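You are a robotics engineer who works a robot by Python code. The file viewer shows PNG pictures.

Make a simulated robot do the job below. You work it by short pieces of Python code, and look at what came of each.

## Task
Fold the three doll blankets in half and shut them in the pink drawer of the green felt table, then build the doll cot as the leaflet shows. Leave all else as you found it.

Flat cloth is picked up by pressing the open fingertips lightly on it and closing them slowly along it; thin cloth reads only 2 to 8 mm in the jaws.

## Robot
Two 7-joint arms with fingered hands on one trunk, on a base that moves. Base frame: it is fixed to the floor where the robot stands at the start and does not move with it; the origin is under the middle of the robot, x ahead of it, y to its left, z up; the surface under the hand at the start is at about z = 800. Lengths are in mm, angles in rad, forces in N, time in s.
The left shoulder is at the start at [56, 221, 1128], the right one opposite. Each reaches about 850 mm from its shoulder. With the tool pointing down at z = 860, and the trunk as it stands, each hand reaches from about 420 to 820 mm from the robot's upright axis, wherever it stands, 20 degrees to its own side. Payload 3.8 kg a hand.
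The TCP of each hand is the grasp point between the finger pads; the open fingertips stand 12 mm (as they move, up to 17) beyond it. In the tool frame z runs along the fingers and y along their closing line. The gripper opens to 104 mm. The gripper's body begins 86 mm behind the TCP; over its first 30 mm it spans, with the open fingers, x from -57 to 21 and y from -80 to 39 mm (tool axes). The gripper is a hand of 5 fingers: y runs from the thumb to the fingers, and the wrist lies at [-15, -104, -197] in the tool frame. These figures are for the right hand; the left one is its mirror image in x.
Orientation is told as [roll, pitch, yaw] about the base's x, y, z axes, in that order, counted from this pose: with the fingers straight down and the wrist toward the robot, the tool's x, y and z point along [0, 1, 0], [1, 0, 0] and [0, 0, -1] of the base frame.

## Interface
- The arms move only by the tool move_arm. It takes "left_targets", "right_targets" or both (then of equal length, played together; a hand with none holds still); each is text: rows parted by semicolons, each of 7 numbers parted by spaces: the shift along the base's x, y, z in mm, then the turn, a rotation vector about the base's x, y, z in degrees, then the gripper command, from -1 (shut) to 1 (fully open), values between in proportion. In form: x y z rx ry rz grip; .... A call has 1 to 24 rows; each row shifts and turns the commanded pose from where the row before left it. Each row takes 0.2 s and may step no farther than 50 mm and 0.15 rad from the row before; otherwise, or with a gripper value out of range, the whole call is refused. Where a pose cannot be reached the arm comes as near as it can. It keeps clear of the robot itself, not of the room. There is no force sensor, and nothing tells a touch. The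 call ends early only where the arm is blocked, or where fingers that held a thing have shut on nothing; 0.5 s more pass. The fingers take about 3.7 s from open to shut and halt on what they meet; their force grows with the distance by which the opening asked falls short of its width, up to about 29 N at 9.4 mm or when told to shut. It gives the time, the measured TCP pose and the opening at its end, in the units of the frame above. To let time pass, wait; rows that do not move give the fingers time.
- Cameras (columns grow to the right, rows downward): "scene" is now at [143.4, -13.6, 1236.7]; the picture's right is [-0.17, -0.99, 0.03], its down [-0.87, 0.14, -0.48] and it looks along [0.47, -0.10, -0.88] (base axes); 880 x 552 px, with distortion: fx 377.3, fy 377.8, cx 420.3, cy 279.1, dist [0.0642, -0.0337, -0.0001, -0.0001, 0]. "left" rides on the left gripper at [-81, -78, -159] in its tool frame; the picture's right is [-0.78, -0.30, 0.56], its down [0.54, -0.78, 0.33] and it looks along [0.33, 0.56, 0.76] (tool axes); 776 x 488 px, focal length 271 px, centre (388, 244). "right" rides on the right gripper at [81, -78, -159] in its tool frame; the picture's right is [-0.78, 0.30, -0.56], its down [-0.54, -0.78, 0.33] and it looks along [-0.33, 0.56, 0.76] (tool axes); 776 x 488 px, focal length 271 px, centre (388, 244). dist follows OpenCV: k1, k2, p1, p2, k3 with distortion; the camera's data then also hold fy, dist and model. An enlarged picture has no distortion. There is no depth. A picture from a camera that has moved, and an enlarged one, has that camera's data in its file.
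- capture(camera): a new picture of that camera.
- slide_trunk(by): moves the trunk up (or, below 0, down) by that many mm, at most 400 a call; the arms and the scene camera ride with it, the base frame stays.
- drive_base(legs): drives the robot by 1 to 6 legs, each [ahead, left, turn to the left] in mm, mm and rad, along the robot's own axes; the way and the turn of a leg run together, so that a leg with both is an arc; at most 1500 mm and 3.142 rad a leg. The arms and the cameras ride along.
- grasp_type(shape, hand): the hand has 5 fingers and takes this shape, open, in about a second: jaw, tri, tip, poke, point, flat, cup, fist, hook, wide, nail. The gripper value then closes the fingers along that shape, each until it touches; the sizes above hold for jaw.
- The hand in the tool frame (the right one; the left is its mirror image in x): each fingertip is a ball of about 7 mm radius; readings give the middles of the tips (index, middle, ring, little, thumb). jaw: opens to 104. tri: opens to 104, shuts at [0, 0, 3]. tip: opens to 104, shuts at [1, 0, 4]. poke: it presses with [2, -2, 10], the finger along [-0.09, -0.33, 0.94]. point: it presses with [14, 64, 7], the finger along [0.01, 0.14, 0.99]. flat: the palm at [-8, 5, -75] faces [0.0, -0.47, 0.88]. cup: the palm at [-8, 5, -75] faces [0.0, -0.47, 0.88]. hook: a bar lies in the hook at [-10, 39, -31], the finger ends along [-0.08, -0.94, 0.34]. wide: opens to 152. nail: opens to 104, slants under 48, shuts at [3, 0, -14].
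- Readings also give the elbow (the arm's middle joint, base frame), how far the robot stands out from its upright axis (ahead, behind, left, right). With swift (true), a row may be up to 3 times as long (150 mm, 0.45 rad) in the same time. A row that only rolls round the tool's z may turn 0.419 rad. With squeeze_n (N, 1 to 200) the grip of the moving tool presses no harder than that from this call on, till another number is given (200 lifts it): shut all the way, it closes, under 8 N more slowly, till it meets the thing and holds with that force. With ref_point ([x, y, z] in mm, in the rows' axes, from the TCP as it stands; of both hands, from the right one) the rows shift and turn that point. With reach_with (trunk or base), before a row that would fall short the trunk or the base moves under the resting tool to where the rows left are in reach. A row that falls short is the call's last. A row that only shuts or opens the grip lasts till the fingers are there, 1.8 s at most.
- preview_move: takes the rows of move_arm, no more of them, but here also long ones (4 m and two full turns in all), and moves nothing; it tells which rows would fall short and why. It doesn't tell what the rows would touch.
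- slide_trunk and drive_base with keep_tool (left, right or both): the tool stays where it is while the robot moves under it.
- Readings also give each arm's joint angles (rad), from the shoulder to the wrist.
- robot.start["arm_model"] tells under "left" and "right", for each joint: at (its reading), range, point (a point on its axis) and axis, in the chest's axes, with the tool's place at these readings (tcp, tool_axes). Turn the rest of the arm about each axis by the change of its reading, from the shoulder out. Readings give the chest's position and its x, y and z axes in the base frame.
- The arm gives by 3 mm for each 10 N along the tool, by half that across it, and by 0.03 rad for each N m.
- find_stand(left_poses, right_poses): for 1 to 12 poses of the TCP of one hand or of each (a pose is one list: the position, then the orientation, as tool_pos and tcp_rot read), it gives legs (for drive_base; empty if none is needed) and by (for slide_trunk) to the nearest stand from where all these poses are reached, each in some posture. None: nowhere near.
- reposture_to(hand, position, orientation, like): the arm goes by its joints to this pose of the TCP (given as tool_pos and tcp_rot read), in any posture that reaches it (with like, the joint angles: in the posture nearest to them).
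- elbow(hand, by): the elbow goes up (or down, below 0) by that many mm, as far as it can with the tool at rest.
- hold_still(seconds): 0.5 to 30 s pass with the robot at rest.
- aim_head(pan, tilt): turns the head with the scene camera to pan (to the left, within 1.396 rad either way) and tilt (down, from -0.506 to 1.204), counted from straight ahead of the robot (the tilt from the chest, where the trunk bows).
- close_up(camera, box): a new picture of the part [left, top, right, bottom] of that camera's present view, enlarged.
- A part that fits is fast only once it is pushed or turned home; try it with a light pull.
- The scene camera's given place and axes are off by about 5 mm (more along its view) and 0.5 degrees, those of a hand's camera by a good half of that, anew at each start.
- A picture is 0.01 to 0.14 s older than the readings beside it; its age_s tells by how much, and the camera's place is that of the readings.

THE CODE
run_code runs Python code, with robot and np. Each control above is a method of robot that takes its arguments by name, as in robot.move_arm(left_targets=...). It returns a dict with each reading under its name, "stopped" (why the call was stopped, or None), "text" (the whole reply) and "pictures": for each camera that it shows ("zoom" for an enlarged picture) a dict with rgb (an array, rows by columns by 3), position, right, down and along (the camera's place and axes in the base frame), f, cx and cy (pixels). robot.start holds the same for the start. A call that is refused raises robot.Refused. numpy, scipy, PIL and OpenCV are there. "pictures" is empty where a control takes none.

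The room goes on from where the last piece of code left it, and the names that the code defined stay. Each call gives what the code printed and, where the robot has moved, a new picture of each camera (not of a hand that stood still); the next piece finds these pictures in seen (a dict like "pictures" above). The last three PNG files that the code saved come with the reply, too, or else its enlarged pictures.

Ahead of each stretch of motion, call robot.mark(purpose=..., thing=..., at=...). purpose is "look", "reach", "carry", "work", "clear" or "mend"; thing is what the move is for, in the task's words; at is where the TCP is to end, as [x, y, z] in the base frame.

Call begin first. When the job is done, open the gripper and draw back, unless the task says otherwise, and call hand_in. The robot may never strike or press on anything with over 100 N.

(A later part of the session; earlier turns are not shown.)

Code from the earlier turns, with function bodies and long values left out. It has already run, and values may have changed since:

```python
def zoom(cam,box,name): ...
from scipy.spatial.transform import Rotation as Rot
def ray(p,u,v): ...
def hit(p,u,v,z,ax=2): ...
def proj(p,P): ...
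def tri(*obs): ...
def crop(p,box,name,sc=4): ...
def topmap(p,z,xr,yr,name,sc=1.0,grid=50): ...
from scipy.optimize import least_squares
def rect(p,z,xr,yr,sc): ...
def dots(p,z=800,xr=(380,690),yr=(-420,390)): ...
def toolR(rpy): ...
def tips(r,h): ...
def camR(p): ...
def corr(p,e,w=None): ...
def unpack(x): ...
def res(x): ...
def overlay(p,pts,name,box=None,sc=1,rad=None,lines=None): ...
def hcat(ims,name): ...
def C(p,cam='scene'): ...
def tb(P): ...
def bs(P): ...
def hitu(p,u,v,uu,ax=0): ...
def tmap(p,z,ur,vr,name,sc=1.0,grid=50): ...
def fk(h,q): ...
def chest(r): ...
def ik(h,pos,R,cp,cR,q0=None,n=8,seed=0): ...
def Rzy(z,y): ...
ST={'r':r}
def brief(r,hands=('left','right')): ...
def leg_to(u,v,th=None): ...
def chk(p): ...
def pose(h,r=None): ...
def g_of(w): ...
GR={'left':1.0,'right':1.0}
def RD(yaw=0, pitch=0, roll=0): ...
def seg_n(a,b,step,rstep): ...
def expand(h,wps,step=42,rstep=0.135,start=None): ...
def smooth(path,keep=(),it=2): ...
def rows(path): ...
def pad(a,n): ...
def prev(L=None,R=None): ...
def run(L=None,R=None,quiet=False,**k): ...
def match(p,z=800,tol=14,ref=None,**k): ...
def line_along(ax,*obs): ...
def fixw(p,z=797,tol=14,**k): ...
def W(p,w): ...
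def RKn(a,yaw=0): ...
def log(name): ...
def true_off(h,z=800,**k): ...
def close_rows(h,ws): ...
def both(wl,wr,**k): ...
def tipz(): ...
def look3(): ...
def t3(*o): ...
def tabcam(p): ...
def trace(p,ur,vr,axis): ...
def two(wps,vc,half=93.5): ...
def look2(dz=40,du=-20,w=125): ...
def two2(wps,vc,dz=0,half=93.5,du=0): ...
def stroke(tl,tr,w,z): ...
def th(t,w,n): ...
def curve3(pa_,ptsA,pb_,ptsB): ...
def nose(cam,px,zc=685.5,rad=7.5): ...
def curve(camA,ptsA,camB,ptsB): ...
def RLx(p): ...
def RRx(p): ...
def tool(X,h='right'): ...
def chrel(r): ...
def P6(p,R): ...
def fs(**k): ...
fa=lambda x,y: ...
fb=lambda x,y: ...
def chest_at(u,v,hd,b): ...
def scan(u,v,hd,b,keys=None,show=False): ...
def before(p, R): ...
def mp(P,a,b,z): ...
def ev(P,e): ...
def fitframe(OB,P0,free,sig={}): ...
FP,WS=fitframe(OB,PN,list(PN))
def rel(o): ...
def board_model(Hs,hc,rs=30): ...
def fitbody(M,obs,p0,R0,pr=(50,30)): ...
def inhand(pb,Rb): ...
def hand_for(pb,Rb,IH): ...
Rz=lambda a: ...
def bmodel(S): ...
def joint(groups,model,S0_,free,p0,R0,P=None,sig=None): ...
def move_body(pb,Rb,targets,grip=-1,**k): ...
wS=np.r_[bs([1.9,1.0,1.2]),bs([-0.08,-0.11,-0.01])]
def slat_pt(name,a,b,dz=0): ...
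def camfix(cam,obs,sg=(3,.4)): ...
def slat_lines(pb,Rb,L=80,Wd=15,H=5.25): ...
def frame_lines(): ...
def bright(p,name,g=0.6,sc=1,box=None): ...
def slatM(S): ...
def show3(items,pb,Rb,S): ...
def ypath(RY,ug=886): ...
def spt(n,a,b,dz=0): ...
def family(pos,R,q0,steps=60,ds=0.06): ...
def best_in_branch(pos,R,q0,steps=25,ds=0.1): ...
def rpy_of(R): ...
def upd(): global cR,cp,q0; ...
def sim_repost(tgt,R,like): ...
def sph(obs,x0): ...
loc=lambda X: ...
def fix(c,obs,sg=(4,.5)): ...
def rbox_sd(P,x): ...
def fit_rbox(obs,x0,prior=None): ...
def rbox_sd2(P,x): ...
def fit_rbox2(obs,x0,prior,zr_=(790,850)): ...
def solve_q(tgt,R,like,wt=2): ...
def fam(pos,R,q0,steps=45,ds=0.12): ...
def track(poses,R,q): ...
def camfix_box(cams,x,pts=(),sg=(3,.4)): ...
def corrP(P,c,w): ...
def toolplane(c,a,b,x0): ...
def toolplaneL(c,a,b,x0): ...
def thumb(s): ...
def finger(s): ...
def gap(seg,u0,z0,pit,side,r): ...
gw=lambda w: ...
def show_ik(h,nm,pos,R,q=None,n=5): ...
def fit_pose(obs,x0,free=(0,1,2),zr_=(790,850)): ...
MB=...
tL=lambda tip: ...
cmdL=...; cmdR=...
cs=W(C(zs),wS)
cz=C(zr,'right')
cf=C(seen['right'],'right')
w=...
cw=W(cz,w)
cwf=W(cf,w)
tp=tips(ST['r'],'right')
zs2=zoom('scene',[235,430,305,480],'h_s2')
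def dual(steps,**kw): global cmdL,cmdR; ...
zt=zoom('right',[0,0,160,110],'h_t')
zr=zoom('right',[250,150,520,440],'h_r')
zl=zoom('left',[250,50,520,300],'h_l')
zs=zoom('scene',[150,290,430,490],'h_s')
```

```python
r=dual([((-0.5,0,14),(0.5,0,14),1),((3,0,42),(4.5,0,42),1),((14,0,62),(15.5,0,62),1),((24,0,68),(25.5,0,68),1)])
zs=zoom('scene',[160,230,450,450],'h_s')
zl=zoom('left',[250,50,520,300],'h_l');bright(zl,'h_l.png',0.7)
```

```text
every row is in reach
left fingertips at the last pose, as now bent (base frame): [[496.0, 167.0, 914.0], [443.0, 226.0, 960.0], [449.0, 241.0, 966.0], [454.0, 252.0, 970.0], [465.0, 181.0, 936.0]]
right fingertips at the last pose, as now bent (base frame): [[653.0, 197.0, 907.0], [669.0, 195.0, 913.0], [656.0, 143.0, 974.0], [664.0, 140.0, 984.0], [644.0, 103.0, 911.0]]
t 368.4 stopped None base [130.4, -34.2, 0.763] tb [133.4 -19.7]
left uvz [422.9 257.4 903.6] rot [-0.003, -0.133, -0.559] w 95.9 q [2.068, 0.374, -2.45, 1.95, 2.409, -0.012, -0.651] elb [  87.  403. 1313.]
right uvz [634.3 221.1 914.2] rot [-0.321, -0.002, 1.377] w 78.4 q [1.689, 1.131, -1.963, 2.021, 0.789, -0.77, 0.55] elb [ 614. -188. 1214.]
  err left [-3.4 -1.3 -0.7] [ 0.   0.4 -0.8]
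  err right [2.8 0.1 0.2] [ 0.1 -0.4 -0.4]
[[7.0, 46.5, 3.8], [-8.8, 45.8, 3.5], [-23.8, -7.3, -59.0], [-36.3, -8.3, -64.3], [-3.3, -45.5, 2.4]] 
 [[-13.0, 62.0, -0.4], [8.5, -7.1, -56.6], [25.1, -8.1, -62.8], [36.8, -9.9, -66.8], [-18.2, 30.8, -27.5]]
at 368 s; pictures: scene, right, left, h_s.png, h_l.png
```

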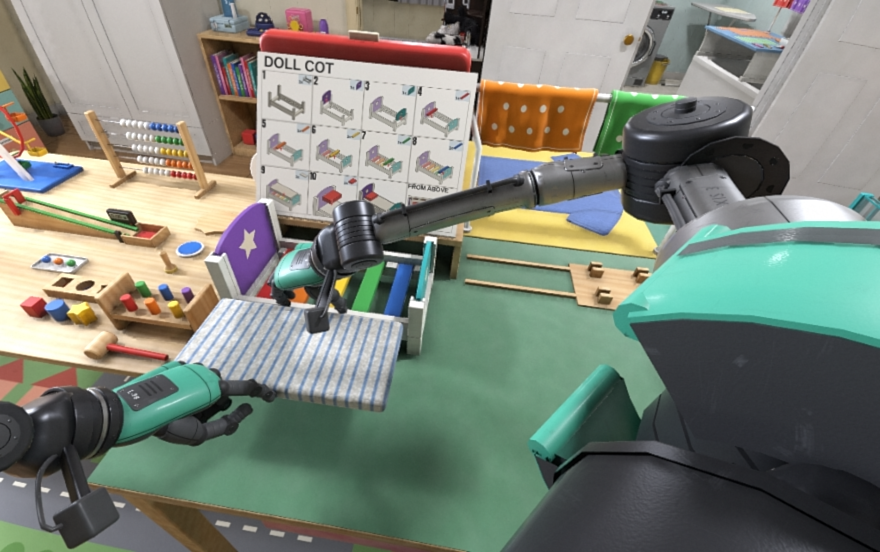

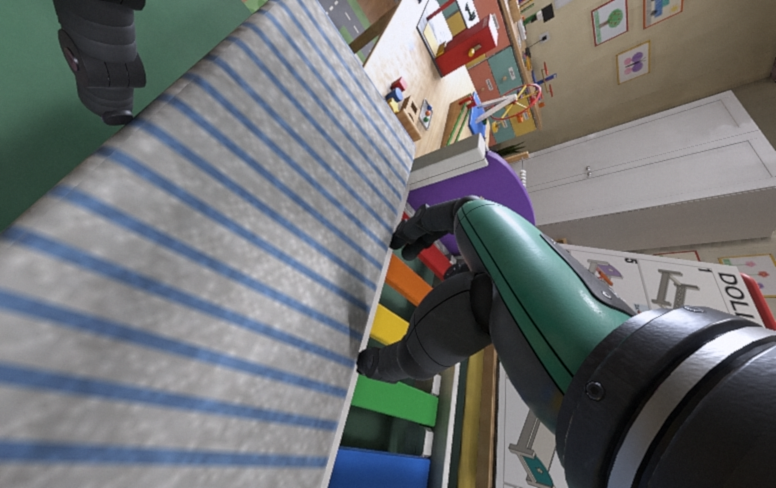

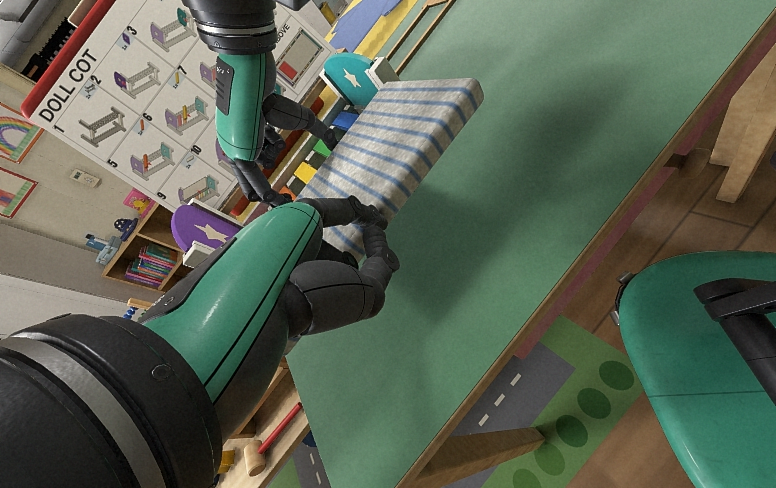

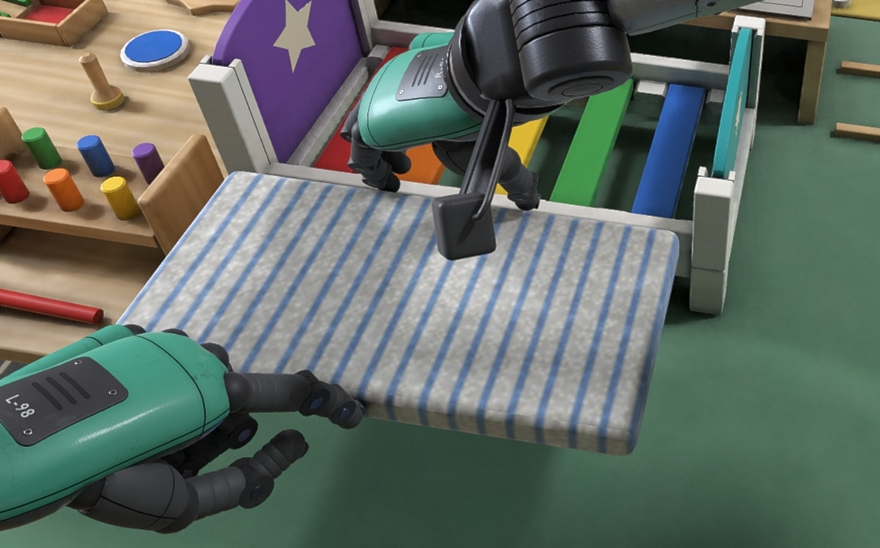

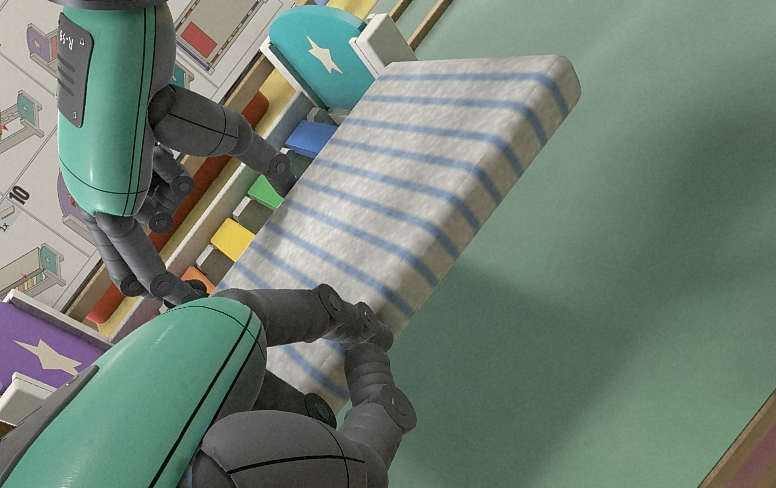

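```python
def sd6(P,p,R,dim=(148,297.5,24),r=6.3):
    q=np.abs((P-p)@R)-(np.array(dim)/2-r);return np.linalg.norm(np.maximum(q,0),axis=-1)+np.minimum(q.max(-1),0)-r
def fit6(groups,p0,R0=np.eye(3),dim=(148,297.5,24),r=6.3,sig=None,pr=(20,3)):
    """groups: list of lists of (cam,[sil pts],[(frame expr,x,y)])"""
    n=len(groups);sig=sig or [1]*n
    def f(x,show=False):
        p=np.array(p0)+x[:3];R=Rot.from_rotvec(np.radians(x[3:6])).as_matrix()@R0;o=[]
        for g,w,s in zip(groups,x[6:].reshape(n,6),sig):
            for c,sil,fr in g:
                c=W(c,w);e=[]
                for a,b in sil:
                    O,d=ray(c,a,b);O=tb(O);d=tb(d);t0=(p-O)@d;t=np.linspace(t0-170,t0+170,341);v=sd6(O+t[:,None]*d,p,R,dim,r);i=v.argmin()
                    t=np.linspace(t[i]-1,t[i]+1,21);e.append(sd6(O+t[:,None]*d,p,R,dim,r).min()/0.6)
                e2=[(proj(c,ev(FP,k))-[a,b])*np.linalg.norm(ev(FP,k)-c['position'])/c['f']/0.6 for k,a,b in fr]
                if show: print('  sil',np.round(np.array(e)*.6,1),'fr',np.round([np.linalg.norm(k)*.6 for k in e2],1))
                o+=[np.array(e)]+e2
            o.append(w/(np.array([3,3,3,.4,.4,.4])*s))
        o+=[x[:3]/pr[0],x[3:6]/pr[1]];return np.concatenate(o)
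    so=least_squares(f,np.zeros(6+6*n),loss='soft_l1',diff_step=None,x_scale=1.0,max_nfev=40);f(so.x,True);x=so.x
    p=np.array(p0)+x[:3];R=Rot.from_rotvec(np.radians(x[3:6])).as_matrix()@R0
    print('pose',p.round(1),Rot.from_matrix(R).as_euler('xyz',degrees=True).round(2),[tb(w[:3]).round(1) for w in x[6:].reshape(n,6)]);return p,R,x[6:].reshape(n,6)
gS=[(W(C(zs),wS),[(245,172),(420,196),(660,229),(224,180),(170,252),(118,323),(679,245),(656,350),(633,445),(620,454),(500,438),(370,416)],[('-Do,Lh+pw,zt',187,79),('-Dc,Lh-pw,zt',241,61),('Do,-Lh+pw,zf',735,16),('Do,-Lh-pw,zf',765,19),('-Do,-Lh-pw,0',723,315)])]
gR=[(C(seen['right'],'right'),[(0,235),(100,146),(200,61),(270,0),(320,0),(370,72),(413,142),(404,200),(370,310),(338,425),(320,487)],[('-Do,Lh+pw,zt',482,134),('-Dc,Lh-pw,zt',488,165)])]
gL=[(C(zl,'left'),[(400,62),(550,55),(574,66),(581,92),(500,202),(420,310),(380,73),(300,182),(240,260)],[('-Do,-Lh-pw,zf',389,13),('-Dc,-Lh+pw,zf',349,43)])]
pM,RMt,wsM=fit6([gS,gR,gL],[554,221,905],sig=[.3,1,1])
```

```text
sil [ 0.1 -0.2 -0.6  0.2 -0.2 -1.   0.2 -0.2 -1.  -0.6  0.5 -0.6] fr [0.6 0.5 1.2 0.1 1. ]
  sil [-0.6  0.   0.1  0.7 -0.3  1.5 -0.2  1.1 -0.7  0.  -0. ] fr [1.6 0.8]
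  sil [ 0.2 -0.3  0.3 -0.2 -0.4  0.2  0.3 -0.5  0.2] fr [0.9 0.6]
pose [556.2 221.7 904.4] [-0.15  0.73  0.34] [array([-0.6, -0.4,  1. ]), array([ 1.4,  0.4, -0. ]), array([0.7, 1. , 0.9])]
at 368 s; pictures: none, as the robot has not moved
```

```python
r=dual([((12,-0.3,0),(12,-0.3,0),1),((32,-0.3,0),(32,-0.3,0),1),((100,-0.3,0),(100,-0.3,0),3)])
zs=zoom('scene',[180,215,460,410],'h_s')
```

```text
every row is in reach
left fingertips at the last pose, as now bent (base frame): [[596.0, 156.0, 913.0], [543.0, 215.0, 960.0], [549.0, 230.0, 966.0], [554.0, 241.0, 970.0], [564.0, 170.0, 936.0]]
right fingertips at the last pose, as now bent (base frame): [[754.0, 187.0, 908.0], [769.0, 183.0, 913.0], [753.0, 132.0, 977.0], [763.0, 129.0, 986.0], [746.0, 94.0, 912.0]]
t 369.9 stopped None base [130.5, -34.2, 0.763] tb [133.5 -19.7]
left uvz [522.9 257.3 903. ] rot [-0.005, -0.131, -0.559] w 95.9 q [1.868, 0.201, -2.241, 1.557, 2.302, -0.216, -0.532] elb [ 143.  387. 1265.]
right uvz [733.6 220.6 913.9] rot [-0.321, -0.002, 1.379] w 78.8 q [1.724, 1.114, -1.991, 1.71, 1.114, -0.59, 0.161] elb [ 615. -183. 1219.]
  err left [-3.4 -1.1 -1.3] [-0.   0.6 -0.8]
  err right [ 2.1 -0.1 -0.1] [ 0.1 -0.4 -0.3]
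[[7.0, 46.5, 3.8], [-8.8, 45.8, 3.5], [-23.7, -7.1, -56.4], [-37.2, -7.9, -62.6], [-3.3, -45.5, 2.4]] 
 [[-14.1, 61.0, 0.1], [8.5, -7.1, -56.6], [25.1, -8.1, -62.8], [36.8, -9.9, -66.8], [-18.2, 30.8, -27.5]]
at 370 s; pictures: scene, right, left, h_s.png
```

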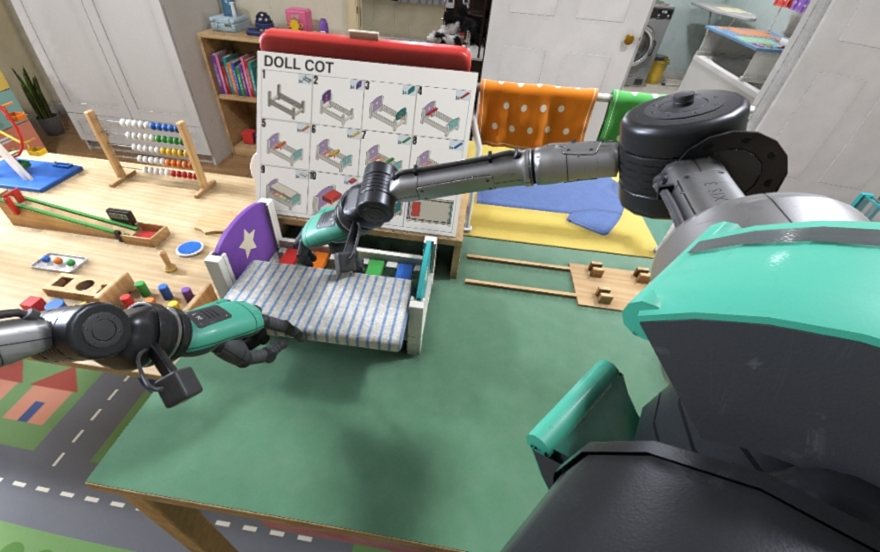

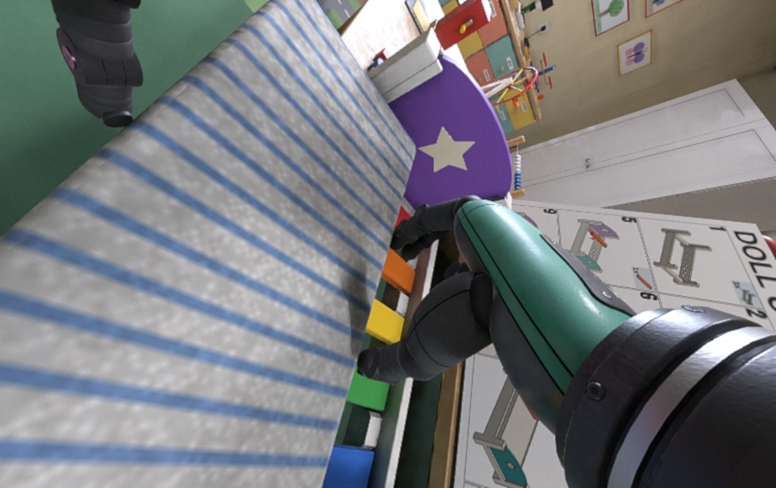

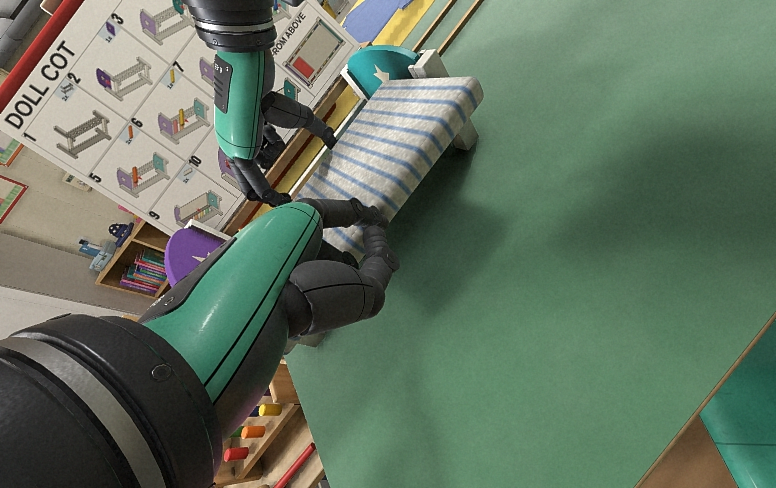

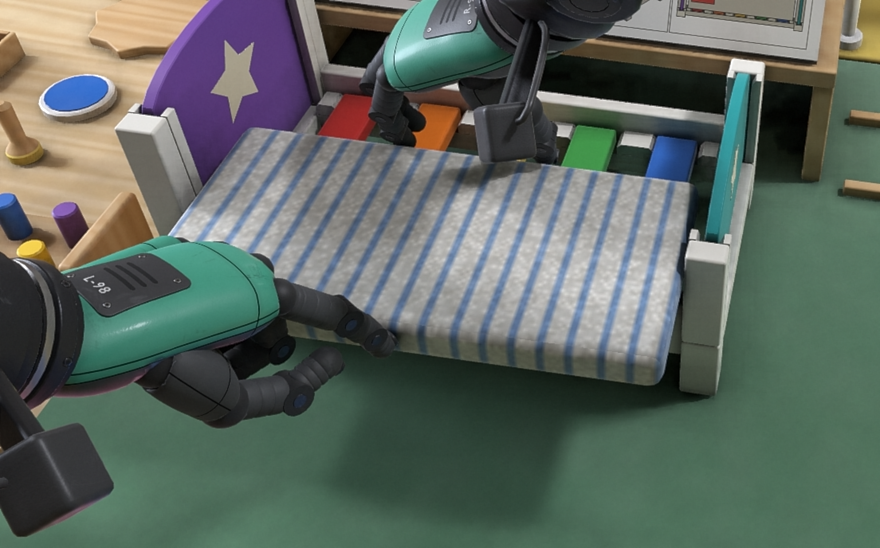

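```python
r=dual([((12,0,0),(12,0,0),1),((84,0,-2),(84,0,-2),3),((96,0,-5),(96,0,-5),1)])
zs=zoom('scene',[195,200,455,380],'h_s')
zl=zoom('left',[230,20,520,300],'h_l');bright(zl,'h_l.png',0.7)
zr=zoom('right',[300,100,560,440],'h_r');bright(zr,'h_r.png',0.7)
```

```text
every row is in reach
left fingertips at the last pose, as now bent (base frame): [[691.0, 146.0, 908.0], [638.0, 204.0, 955.0], [644.0, 219.0, 961.0], [649.0, 230.0, 964.0], [660.0, 159.0, 931.0]]
right fingertips at the last pose, as now bent (base frame): [[849.0, 176.0, 902.0], [864.0, 172.0, 907.0], [850.0, 121.0, 969.0], [860.0, 118.0, 980.0], [841.0, 84.0, 907.0]]
t 371.4 stopped None base [130.4, -34.2, 0.763] tb [133.4 -19.7]
left uvz [619.  257.6 897.7] rot [-0.005, -0.129, -0.559] w 95.9 q [1.599, -0.033, -1.983, 1.007, 2.229, -0.497, -0.639] elb [ 201.  342. 1193.]
right uvz [830.7 220.1 909.9] rot [-0.325, -0.005, 1.374] w 78.8 q [1.642, 1.004, -1.922, 1.293, 1.588, -0.518, -0.391] elb [ 617. -151. 1207.]
  err left [-3.3 -0.8 -1.6] [ 0.   0.7 -0.8]
  err right [ 3.2 -0.6  0.9] [ 0.2 -0.6 -0.6]
[[5.1, 46.9, 4.1], [-8.8, 45.8, 3.5], [-23.7, -7.1, -56.4], [-37.2, -7.9, -62.6], [-4.6, -44.9, 3.2]] 
 [[-13.6, 61.8, -0.7], [8.5, -7.1, -56.6], [25.1, -8.1, -62.8], [36.8, -9.9, -66.8], [-18.2, 30.8, -27.5]]
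at 371 s; pictures: scene, right, left, h_s.png, h_l.png, h_r.png
```

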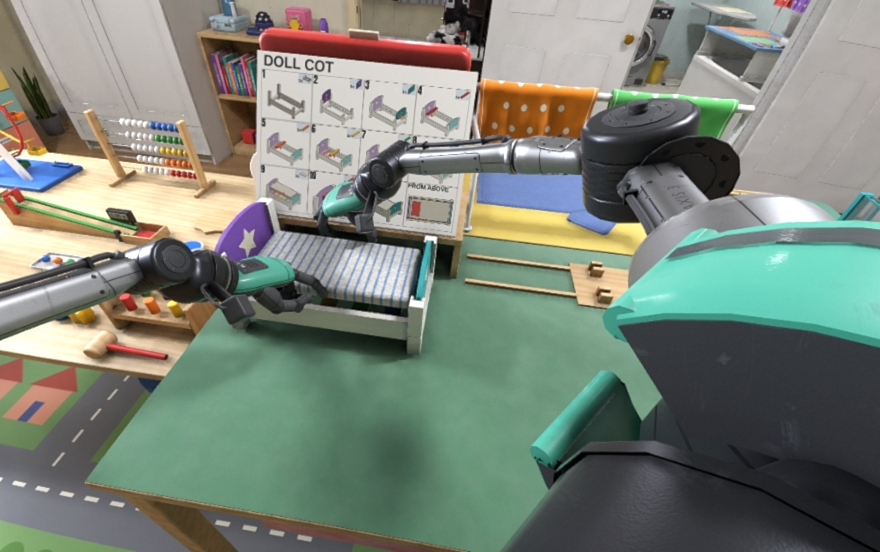

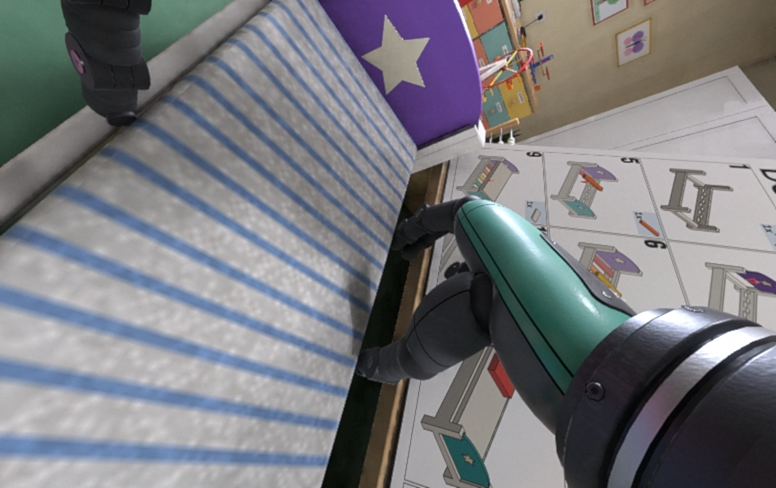

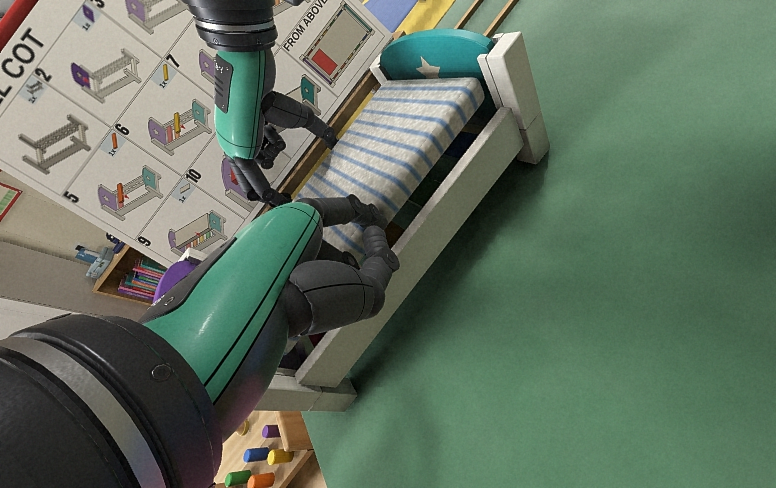

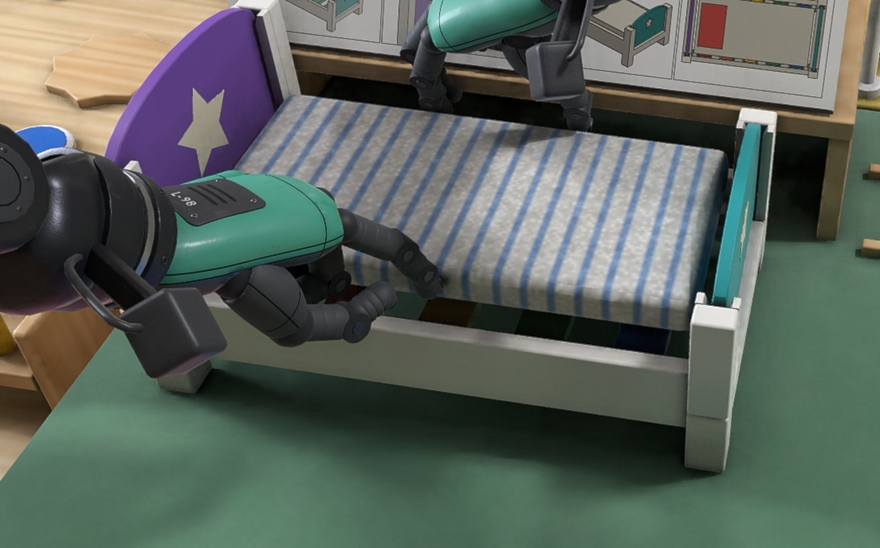

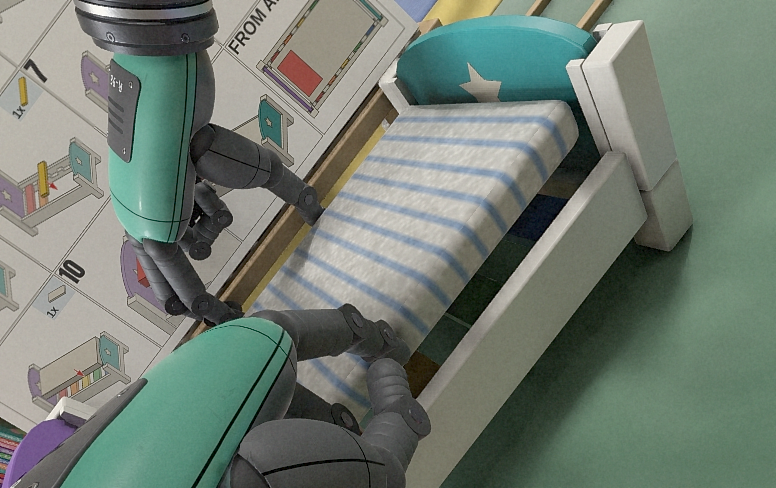

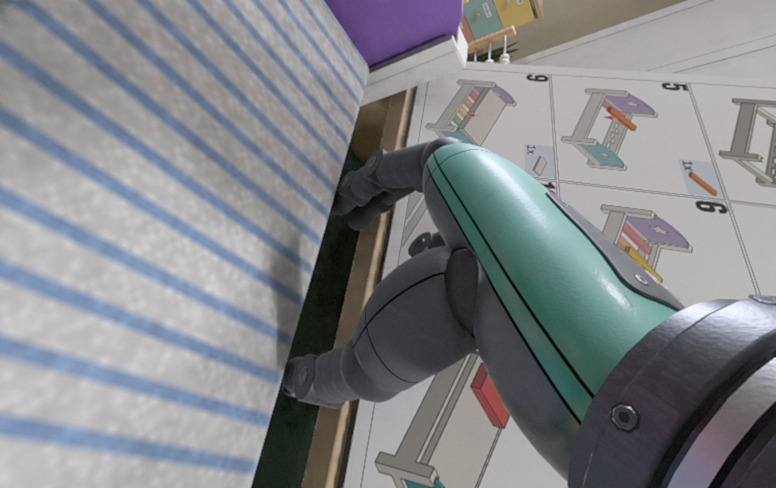

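```python
gS=[(W(C(zs),wS),[(305,96),(500,123),(715,150),(285,100),(240,163),(727,160),(712,245),(680,331),(560,314),(460,300)],[('Do,-Lh+pw,zf',741,108),('Do,-Lh-pw,zf',777,112),('-Do,-Lh-pw,0',725,472),('-Do,-Lh+pw,zf',691,324),('-Do,-Lh-pw,zf',736,329)])]
gR=[(C(zr,'right'),[(326,0),(367,65),(358,120),(320,250),(285,370),(251,487)],[('Dc,Lh-pw,zt',451,35),('Do,Lh-pw,zt',467,62)]),(C(seen['right'],'right'),[(0,237),(100,149),(200,62),(272,0)],[])]
gL=[(C(zl,'left'),[(420,104),(550,100),(571,108),(579,132),(500,246),(430,335),(400,114),(330,207),(260,296)],[('-Do,-Lh-pw,zf',643,20),('-Dc,-Lh+pw,zf',565,62),('-Do,-Lh+pw,0',671,251),('-Do,-Lh-pw,0',694,225)])]
pM,RMt,wsM=fit6([gS,gR,gL],[753,221,899],sig=[.3,1,1])
cs=W(W(C(zs),wS),wsM[0]);cw=W(C(zr,'right'),wsM[1]);cwf=W(C(seen['right'],'right'),wsM[1]);cl=W(C(zl,'left'),wsM[2])
print('L tip',t3((cs,430,286),(cwf,116,108),(cl,397,350)))
print('R thumb',t3((cs,580,120),(cw,297,378),(cl,311,212)))
print('R idx',t3((cs,438,103),(cw,343,203),(cl,232,312)))
print(tb(tips(ST['r'],'right')[0]).round(1),tb(tips(ST['r'],'right')[4]).round(1),tb(tips(ST['r'],'left')[0]).round(1))
```

```text
sil [ 0.2 -0.8 -0.1  0.  -1.5 -1.6 -0.2 -0.3 -0.2 -0.1] fr [0.5 0.3 1.  0.9 0.4]
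  sil [ 0.4 -0.5  1.1  0.4 -0.1 -0.4] fr [1.7 0.8]
  sil [-0.4 -0.1  0.2  0.3] fr []
  sil [ 0.9  0.4 -0.  -0.5  1.2  0.5 -0.1 -0.5  0.6] fr [1.4 2.4 0.9 2.5]
pose [751.8 219.1 899.7] [ 0.1   0.53 -0.19] [array([-0.6, -0.3,  0.4]), array([ 0.3, -1.9,  0.1]), array([ 1.1, -1.8,  1.5])]
L tip (array([672.1, 216.6, 906.5]), array([1.5, 0.7, 1.1]))
R thumb (array([827.7, 170.1, 915.2]), array([0.7, 1.8, 1.4]))
R idx (array([826.3, 260.4, 916.6]), array([3.5, 3.6, 1.8]))
[831.3 267.2 904.6] [832.2 174.9 908.1] [668.3 218.8 906.4]
at 371 s; pictures: none, as the robot has not moved
```

```python
r=dual([((2,2,-8),(2,2,-8),1),((2,2,-16),(2,2,-16),1),((2,2,-21),(2,2,-21),1)])
zs=zoom('scene',[195,200,455,380],'h_s')
zl=zoom('left',[230,20,520,300],'h_l');bright(zl,'h_l.png',0.7)
```

```text
every row is in reach
left fingertips at the last pose, as now bent (base frame): [[694.0, 147.0, 887.0], [640.0, 206.0, 934.0], [646.0, 221.0, 940.0], [651.0, 232.0, 943.0], [662.0, 161.0, 910.0]]
right fingertips at the last pose, as now bent (base frame): [[853.0, 178.0, 882.0], [866.0, 174.0, 886.0], [852.0, 123.0, 948.0], [862.0, 120.0, 959.0], [844.0, 86.0, 886.0]]
t 372.4 stopped None base [130.4, -34.2, 0.763] tb [133.4 -19.7]
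left uvz [621.2 259.  877.1] rot [-0.003, -0.131, -0.56] w 0.0 q [1.513, -0.045, -1.922, 0.942, 2.152, -0.518, -0.665] elb [ 201.  337. 1171.]
right uvz [832.8 222.5 888.4] rot [-0.32, -0.003, 1.376] w 78.8 q [1.613, 0.965, -1.95, 1.237, 1.646, -0.471, -0.436] elb [ 617. -141. 1201.]
  err left [-3.1 -1.4 -1.2] [ 0.1  0.5 -0.8]
  err right [ 3.3 -0.2  0.4] [ 0.1 -0.3 -0.5]
[[5.1, 46.9, 4.1], [-8.8, 45.8, 3.5], [-23.7, -7.1, -56.4], [-37.2, -7.9, -62.6], [-4.6, -44.9, 3.2]] 
 [[-13.1, 61.6, 1.3], [8.5, -7.1, -56.6], [25.1, -8.1, -62.8], [36.8, -9.9, -66.8], [-18.2, 30.8, -27.5]]
at 372 s; pictures: scene, right, left, h_s.png, h_l.png
```

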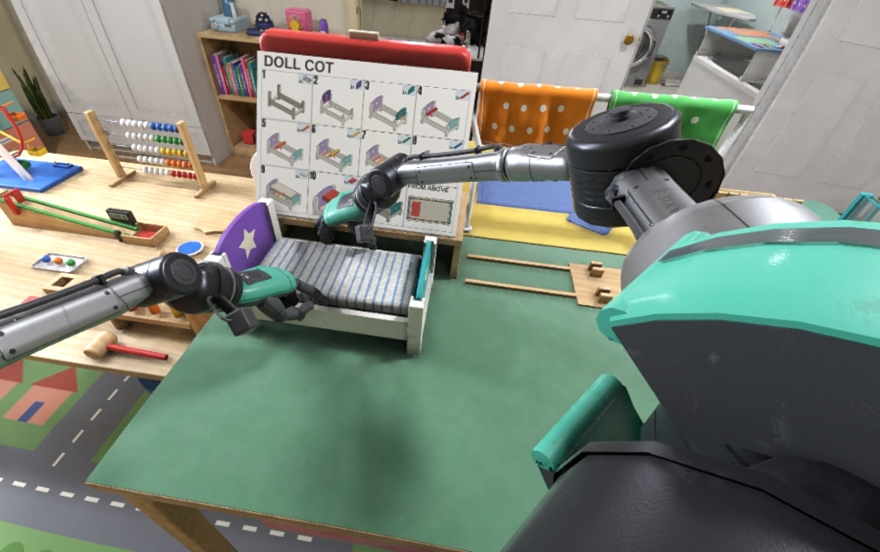

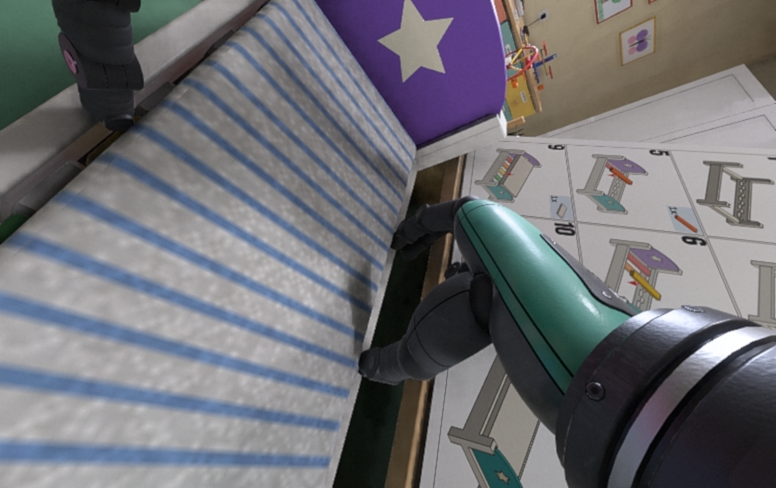

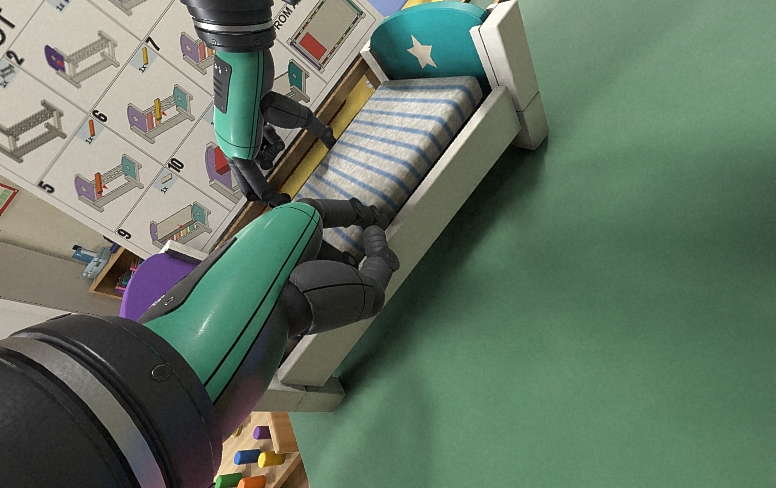

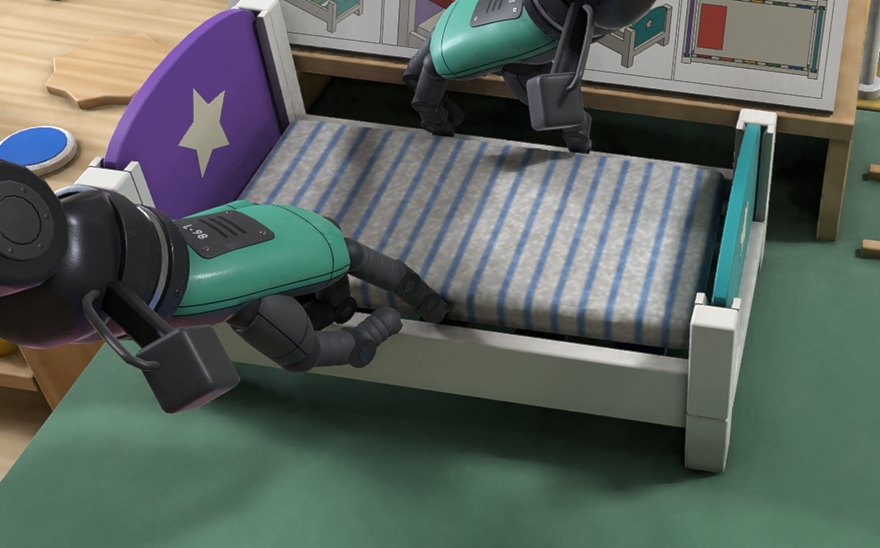

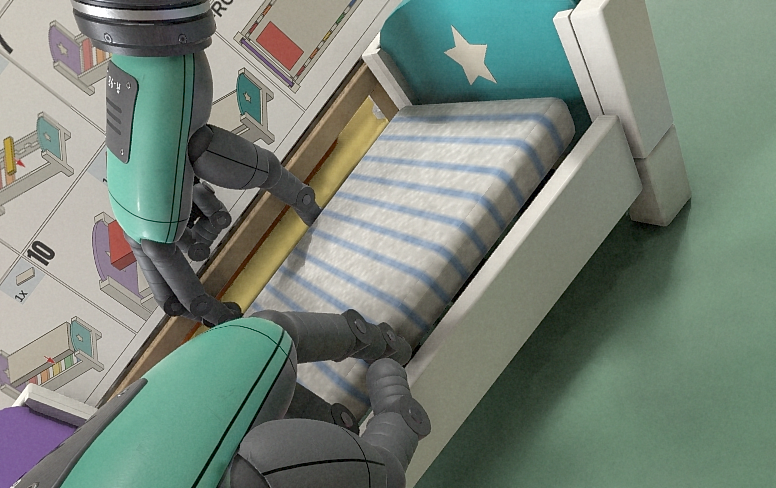

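```python
robot.mark(purpose='clear',thing='mattress',at=list(bs([836,221,910])))
r=dual([((-3,0,0),(3,0,0),1),((-6,0,0),(6,0,0),1),((-10,0,1),(9,0,1),1),((-14,0,16),(7,0,18),1)])
zs=zoom('scene',[195,200,455,380],'h_s')
zl=zoom('left',[230,20,520,300],'h_l');bright(zl,'h_l.png',0.7)
```

```text
every row is in reach
left fingertips at the last pose, as now bent (base frame): [[680.0, 148.0, 902.0], [626.0, 207.0, 950.0], [632.0, 223.0, 956.0], [637.0, 234.0, 959.0], [648.0, 163.0, 926.0]]
right fingertips at the last pose, as now bent (base frame): [[860.0, 177.0, 900.0], [873.0, 173.0, 904.0], [859.0, 122.0, 966.0], [869.0, 119.0, 977.0], [851.0, 85.0, 904.0]]
t 373.7 stopped None base [130.4, -34.2, 0.763] tb [133.4 -19.7]
left uvz [609.1 259.7 894.2] rot [0.0, -0.138, -0.546] w 0.0 q [1.583, 0.019, -1.953, 1.077, 2.119, -0.475, -0.562] elb [ 190.  353. 1189.]
right uvz [835.7 222.8 905.8] rot [-0.319, -0.002, 1.382] w 78.8 q [1.63, 0.976, -1.922, 1.239, 1.663, -0.515, -0.469] elb [ 617. -143. 1205.]
  err left [-1.3 -0.6 -0.1] [ 0.   0.1 -0. ]
  err right [-0.8  0.1 -0.2] [ 0.1 -0.3 -0.1]
[[7.7, 46.5, 3.7], [-8.8, 45.8, 3.5], [-23.7, -7.1, -56.4], [-37.2, -7.9, -62.6], [-1.1, -45.2, 2.6]] 
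 [[-10.8, 73.1, -3.8], [8.5, -7.1, -56.6], [25.1, -8.1, -62.8], [36.8, -9.9, -66.8], [-18.2, 30.8, -27.5]]
at 374 s; pictures: scene, right, left, h_s.png, h_l.png
```

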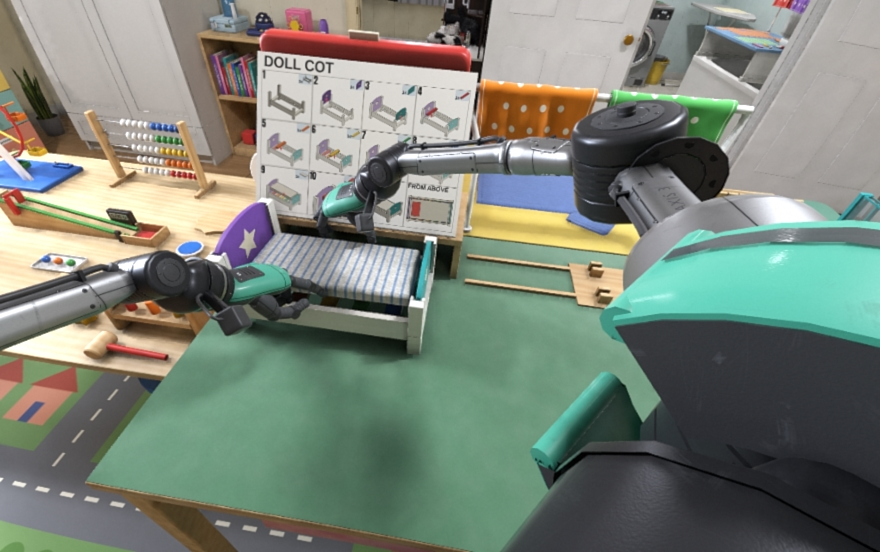

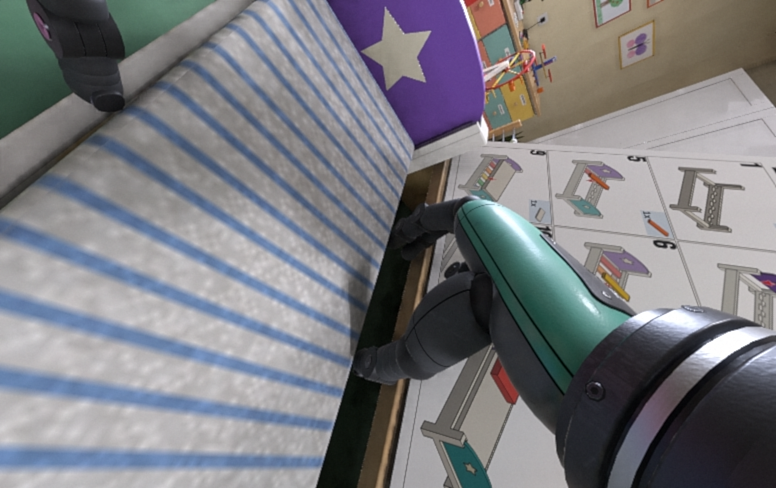

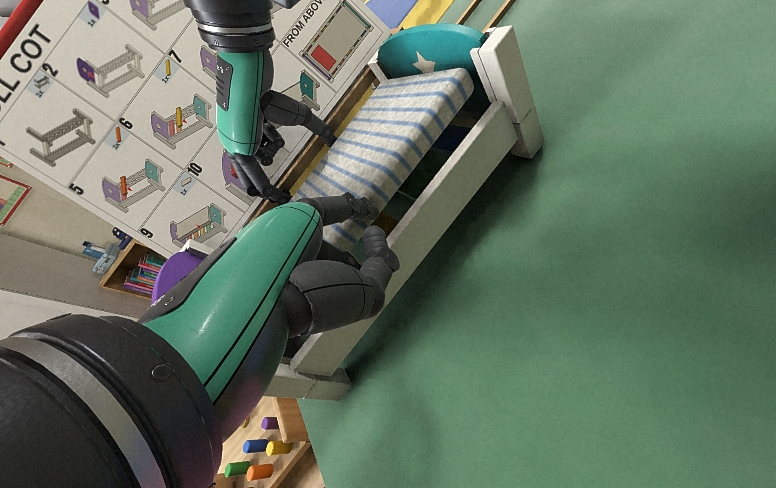

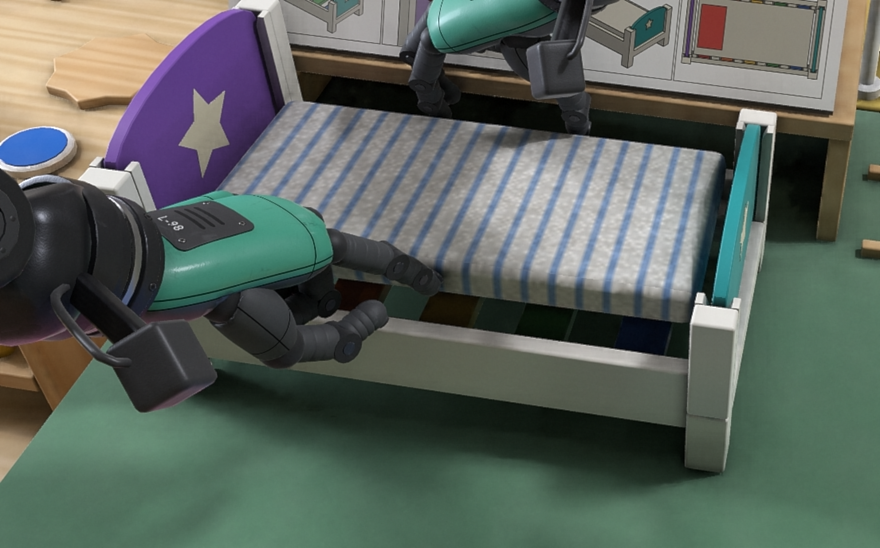

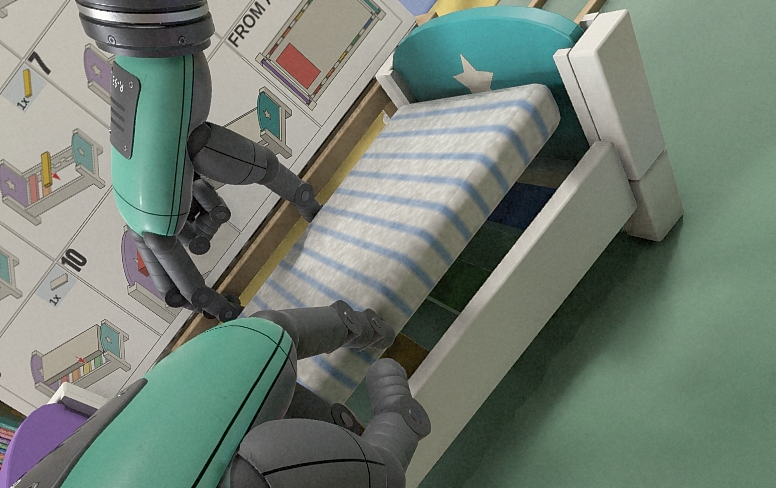

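```python
import inspect
print(cmdL, cmdR)
z=zoom('scene',[200,60,720,420],'a.png')
```

```text
(array([610.324, 260.376, 894.292]), array([[ 0.423,  0.897,  0.126],
       [ 0.906, -0.419, -0.059],
       [-0.   ,  0.139, -0.99 ]]), 1.0) (array([836.5, 222.7, 906. ]), array([[-0.948,  0.077,  0.308],
       [ 0.073,  0.997, -0.024],
       [-0.309,  0.   , -0.951]]), 0.538)
at 374 s; pictures: a.png.png
```

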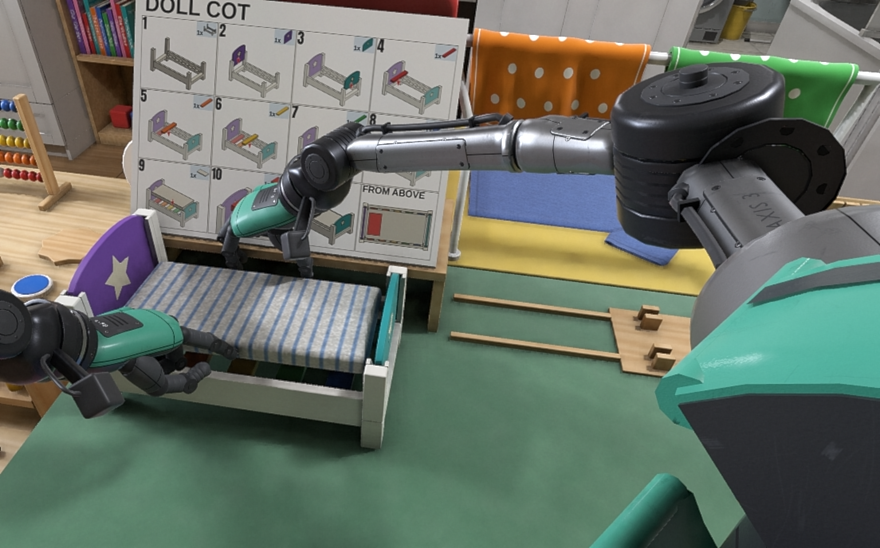

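```python
r=ST['r'];brief(r)
for h in('left','right'):
    print(h,[tb(p).round(1) for p in tips(r,h)])
    print(r[h+'_fingertips'])
pl=robot.capture(camera='left')['pictures']['left'];pr=robot.capture(camera='right')['pictures']['right']
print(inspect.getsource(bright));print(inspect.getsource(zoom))
bright(pl,'l',1.3);bright(pr,'r',1.3)
z=zoom('scene',[230,170,470,330],'a')
```

```text
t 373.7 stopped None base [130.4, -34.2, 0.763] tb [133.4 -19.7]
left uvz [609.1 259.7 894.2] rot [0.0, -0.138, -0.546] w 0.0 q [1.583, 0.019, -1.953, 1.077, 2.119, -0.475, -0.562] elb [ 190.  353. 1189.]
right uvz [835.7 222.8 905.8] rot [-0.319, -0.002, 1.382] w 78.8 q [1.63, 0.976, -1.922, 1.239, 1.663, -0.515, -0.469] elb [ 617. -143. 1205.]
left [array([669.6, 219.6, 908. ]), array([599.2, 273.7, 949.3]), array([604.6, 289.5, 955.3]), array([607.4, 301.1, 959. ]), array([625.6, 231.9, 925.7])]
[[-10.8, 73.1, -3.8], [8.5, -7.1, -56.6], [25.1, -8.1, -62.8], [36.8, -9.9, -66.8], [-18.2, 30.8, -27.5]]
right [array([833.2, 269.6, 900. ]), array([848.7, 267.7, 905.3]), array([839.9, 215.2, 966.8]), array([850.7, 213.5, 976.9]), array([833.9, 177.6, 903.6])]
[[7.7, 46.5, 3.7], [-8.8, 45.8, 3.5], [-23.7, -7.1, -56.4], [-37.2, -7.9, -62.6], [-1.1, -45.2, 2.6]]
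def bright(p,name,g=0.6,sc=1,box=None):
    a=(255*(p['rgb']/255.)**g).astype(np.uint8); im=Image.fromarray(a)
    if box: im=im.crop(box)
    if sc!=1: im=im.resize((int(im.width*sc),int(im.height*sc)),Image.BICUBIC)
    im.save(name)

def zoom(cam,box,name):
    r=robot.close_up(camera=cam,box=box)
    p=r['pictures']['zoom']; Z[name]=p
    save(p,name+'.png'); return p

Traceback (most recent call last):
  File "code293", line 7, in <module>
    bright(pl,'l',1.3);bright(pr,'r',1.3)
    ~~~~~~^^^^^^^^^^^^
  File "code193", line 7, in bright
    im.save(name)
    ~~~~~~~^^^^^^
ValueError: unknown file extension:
at 374 s; pictures: none, as the robot has not moved
```

```python
bright(pl,'l.png',0.7,1.3);bright(pr,'r.png',0.7,1.3)
z=zoom('scene',[230,170,470,330],'a')
```

```text
at 374 s; pictures: l.png, r.png, a.png
```

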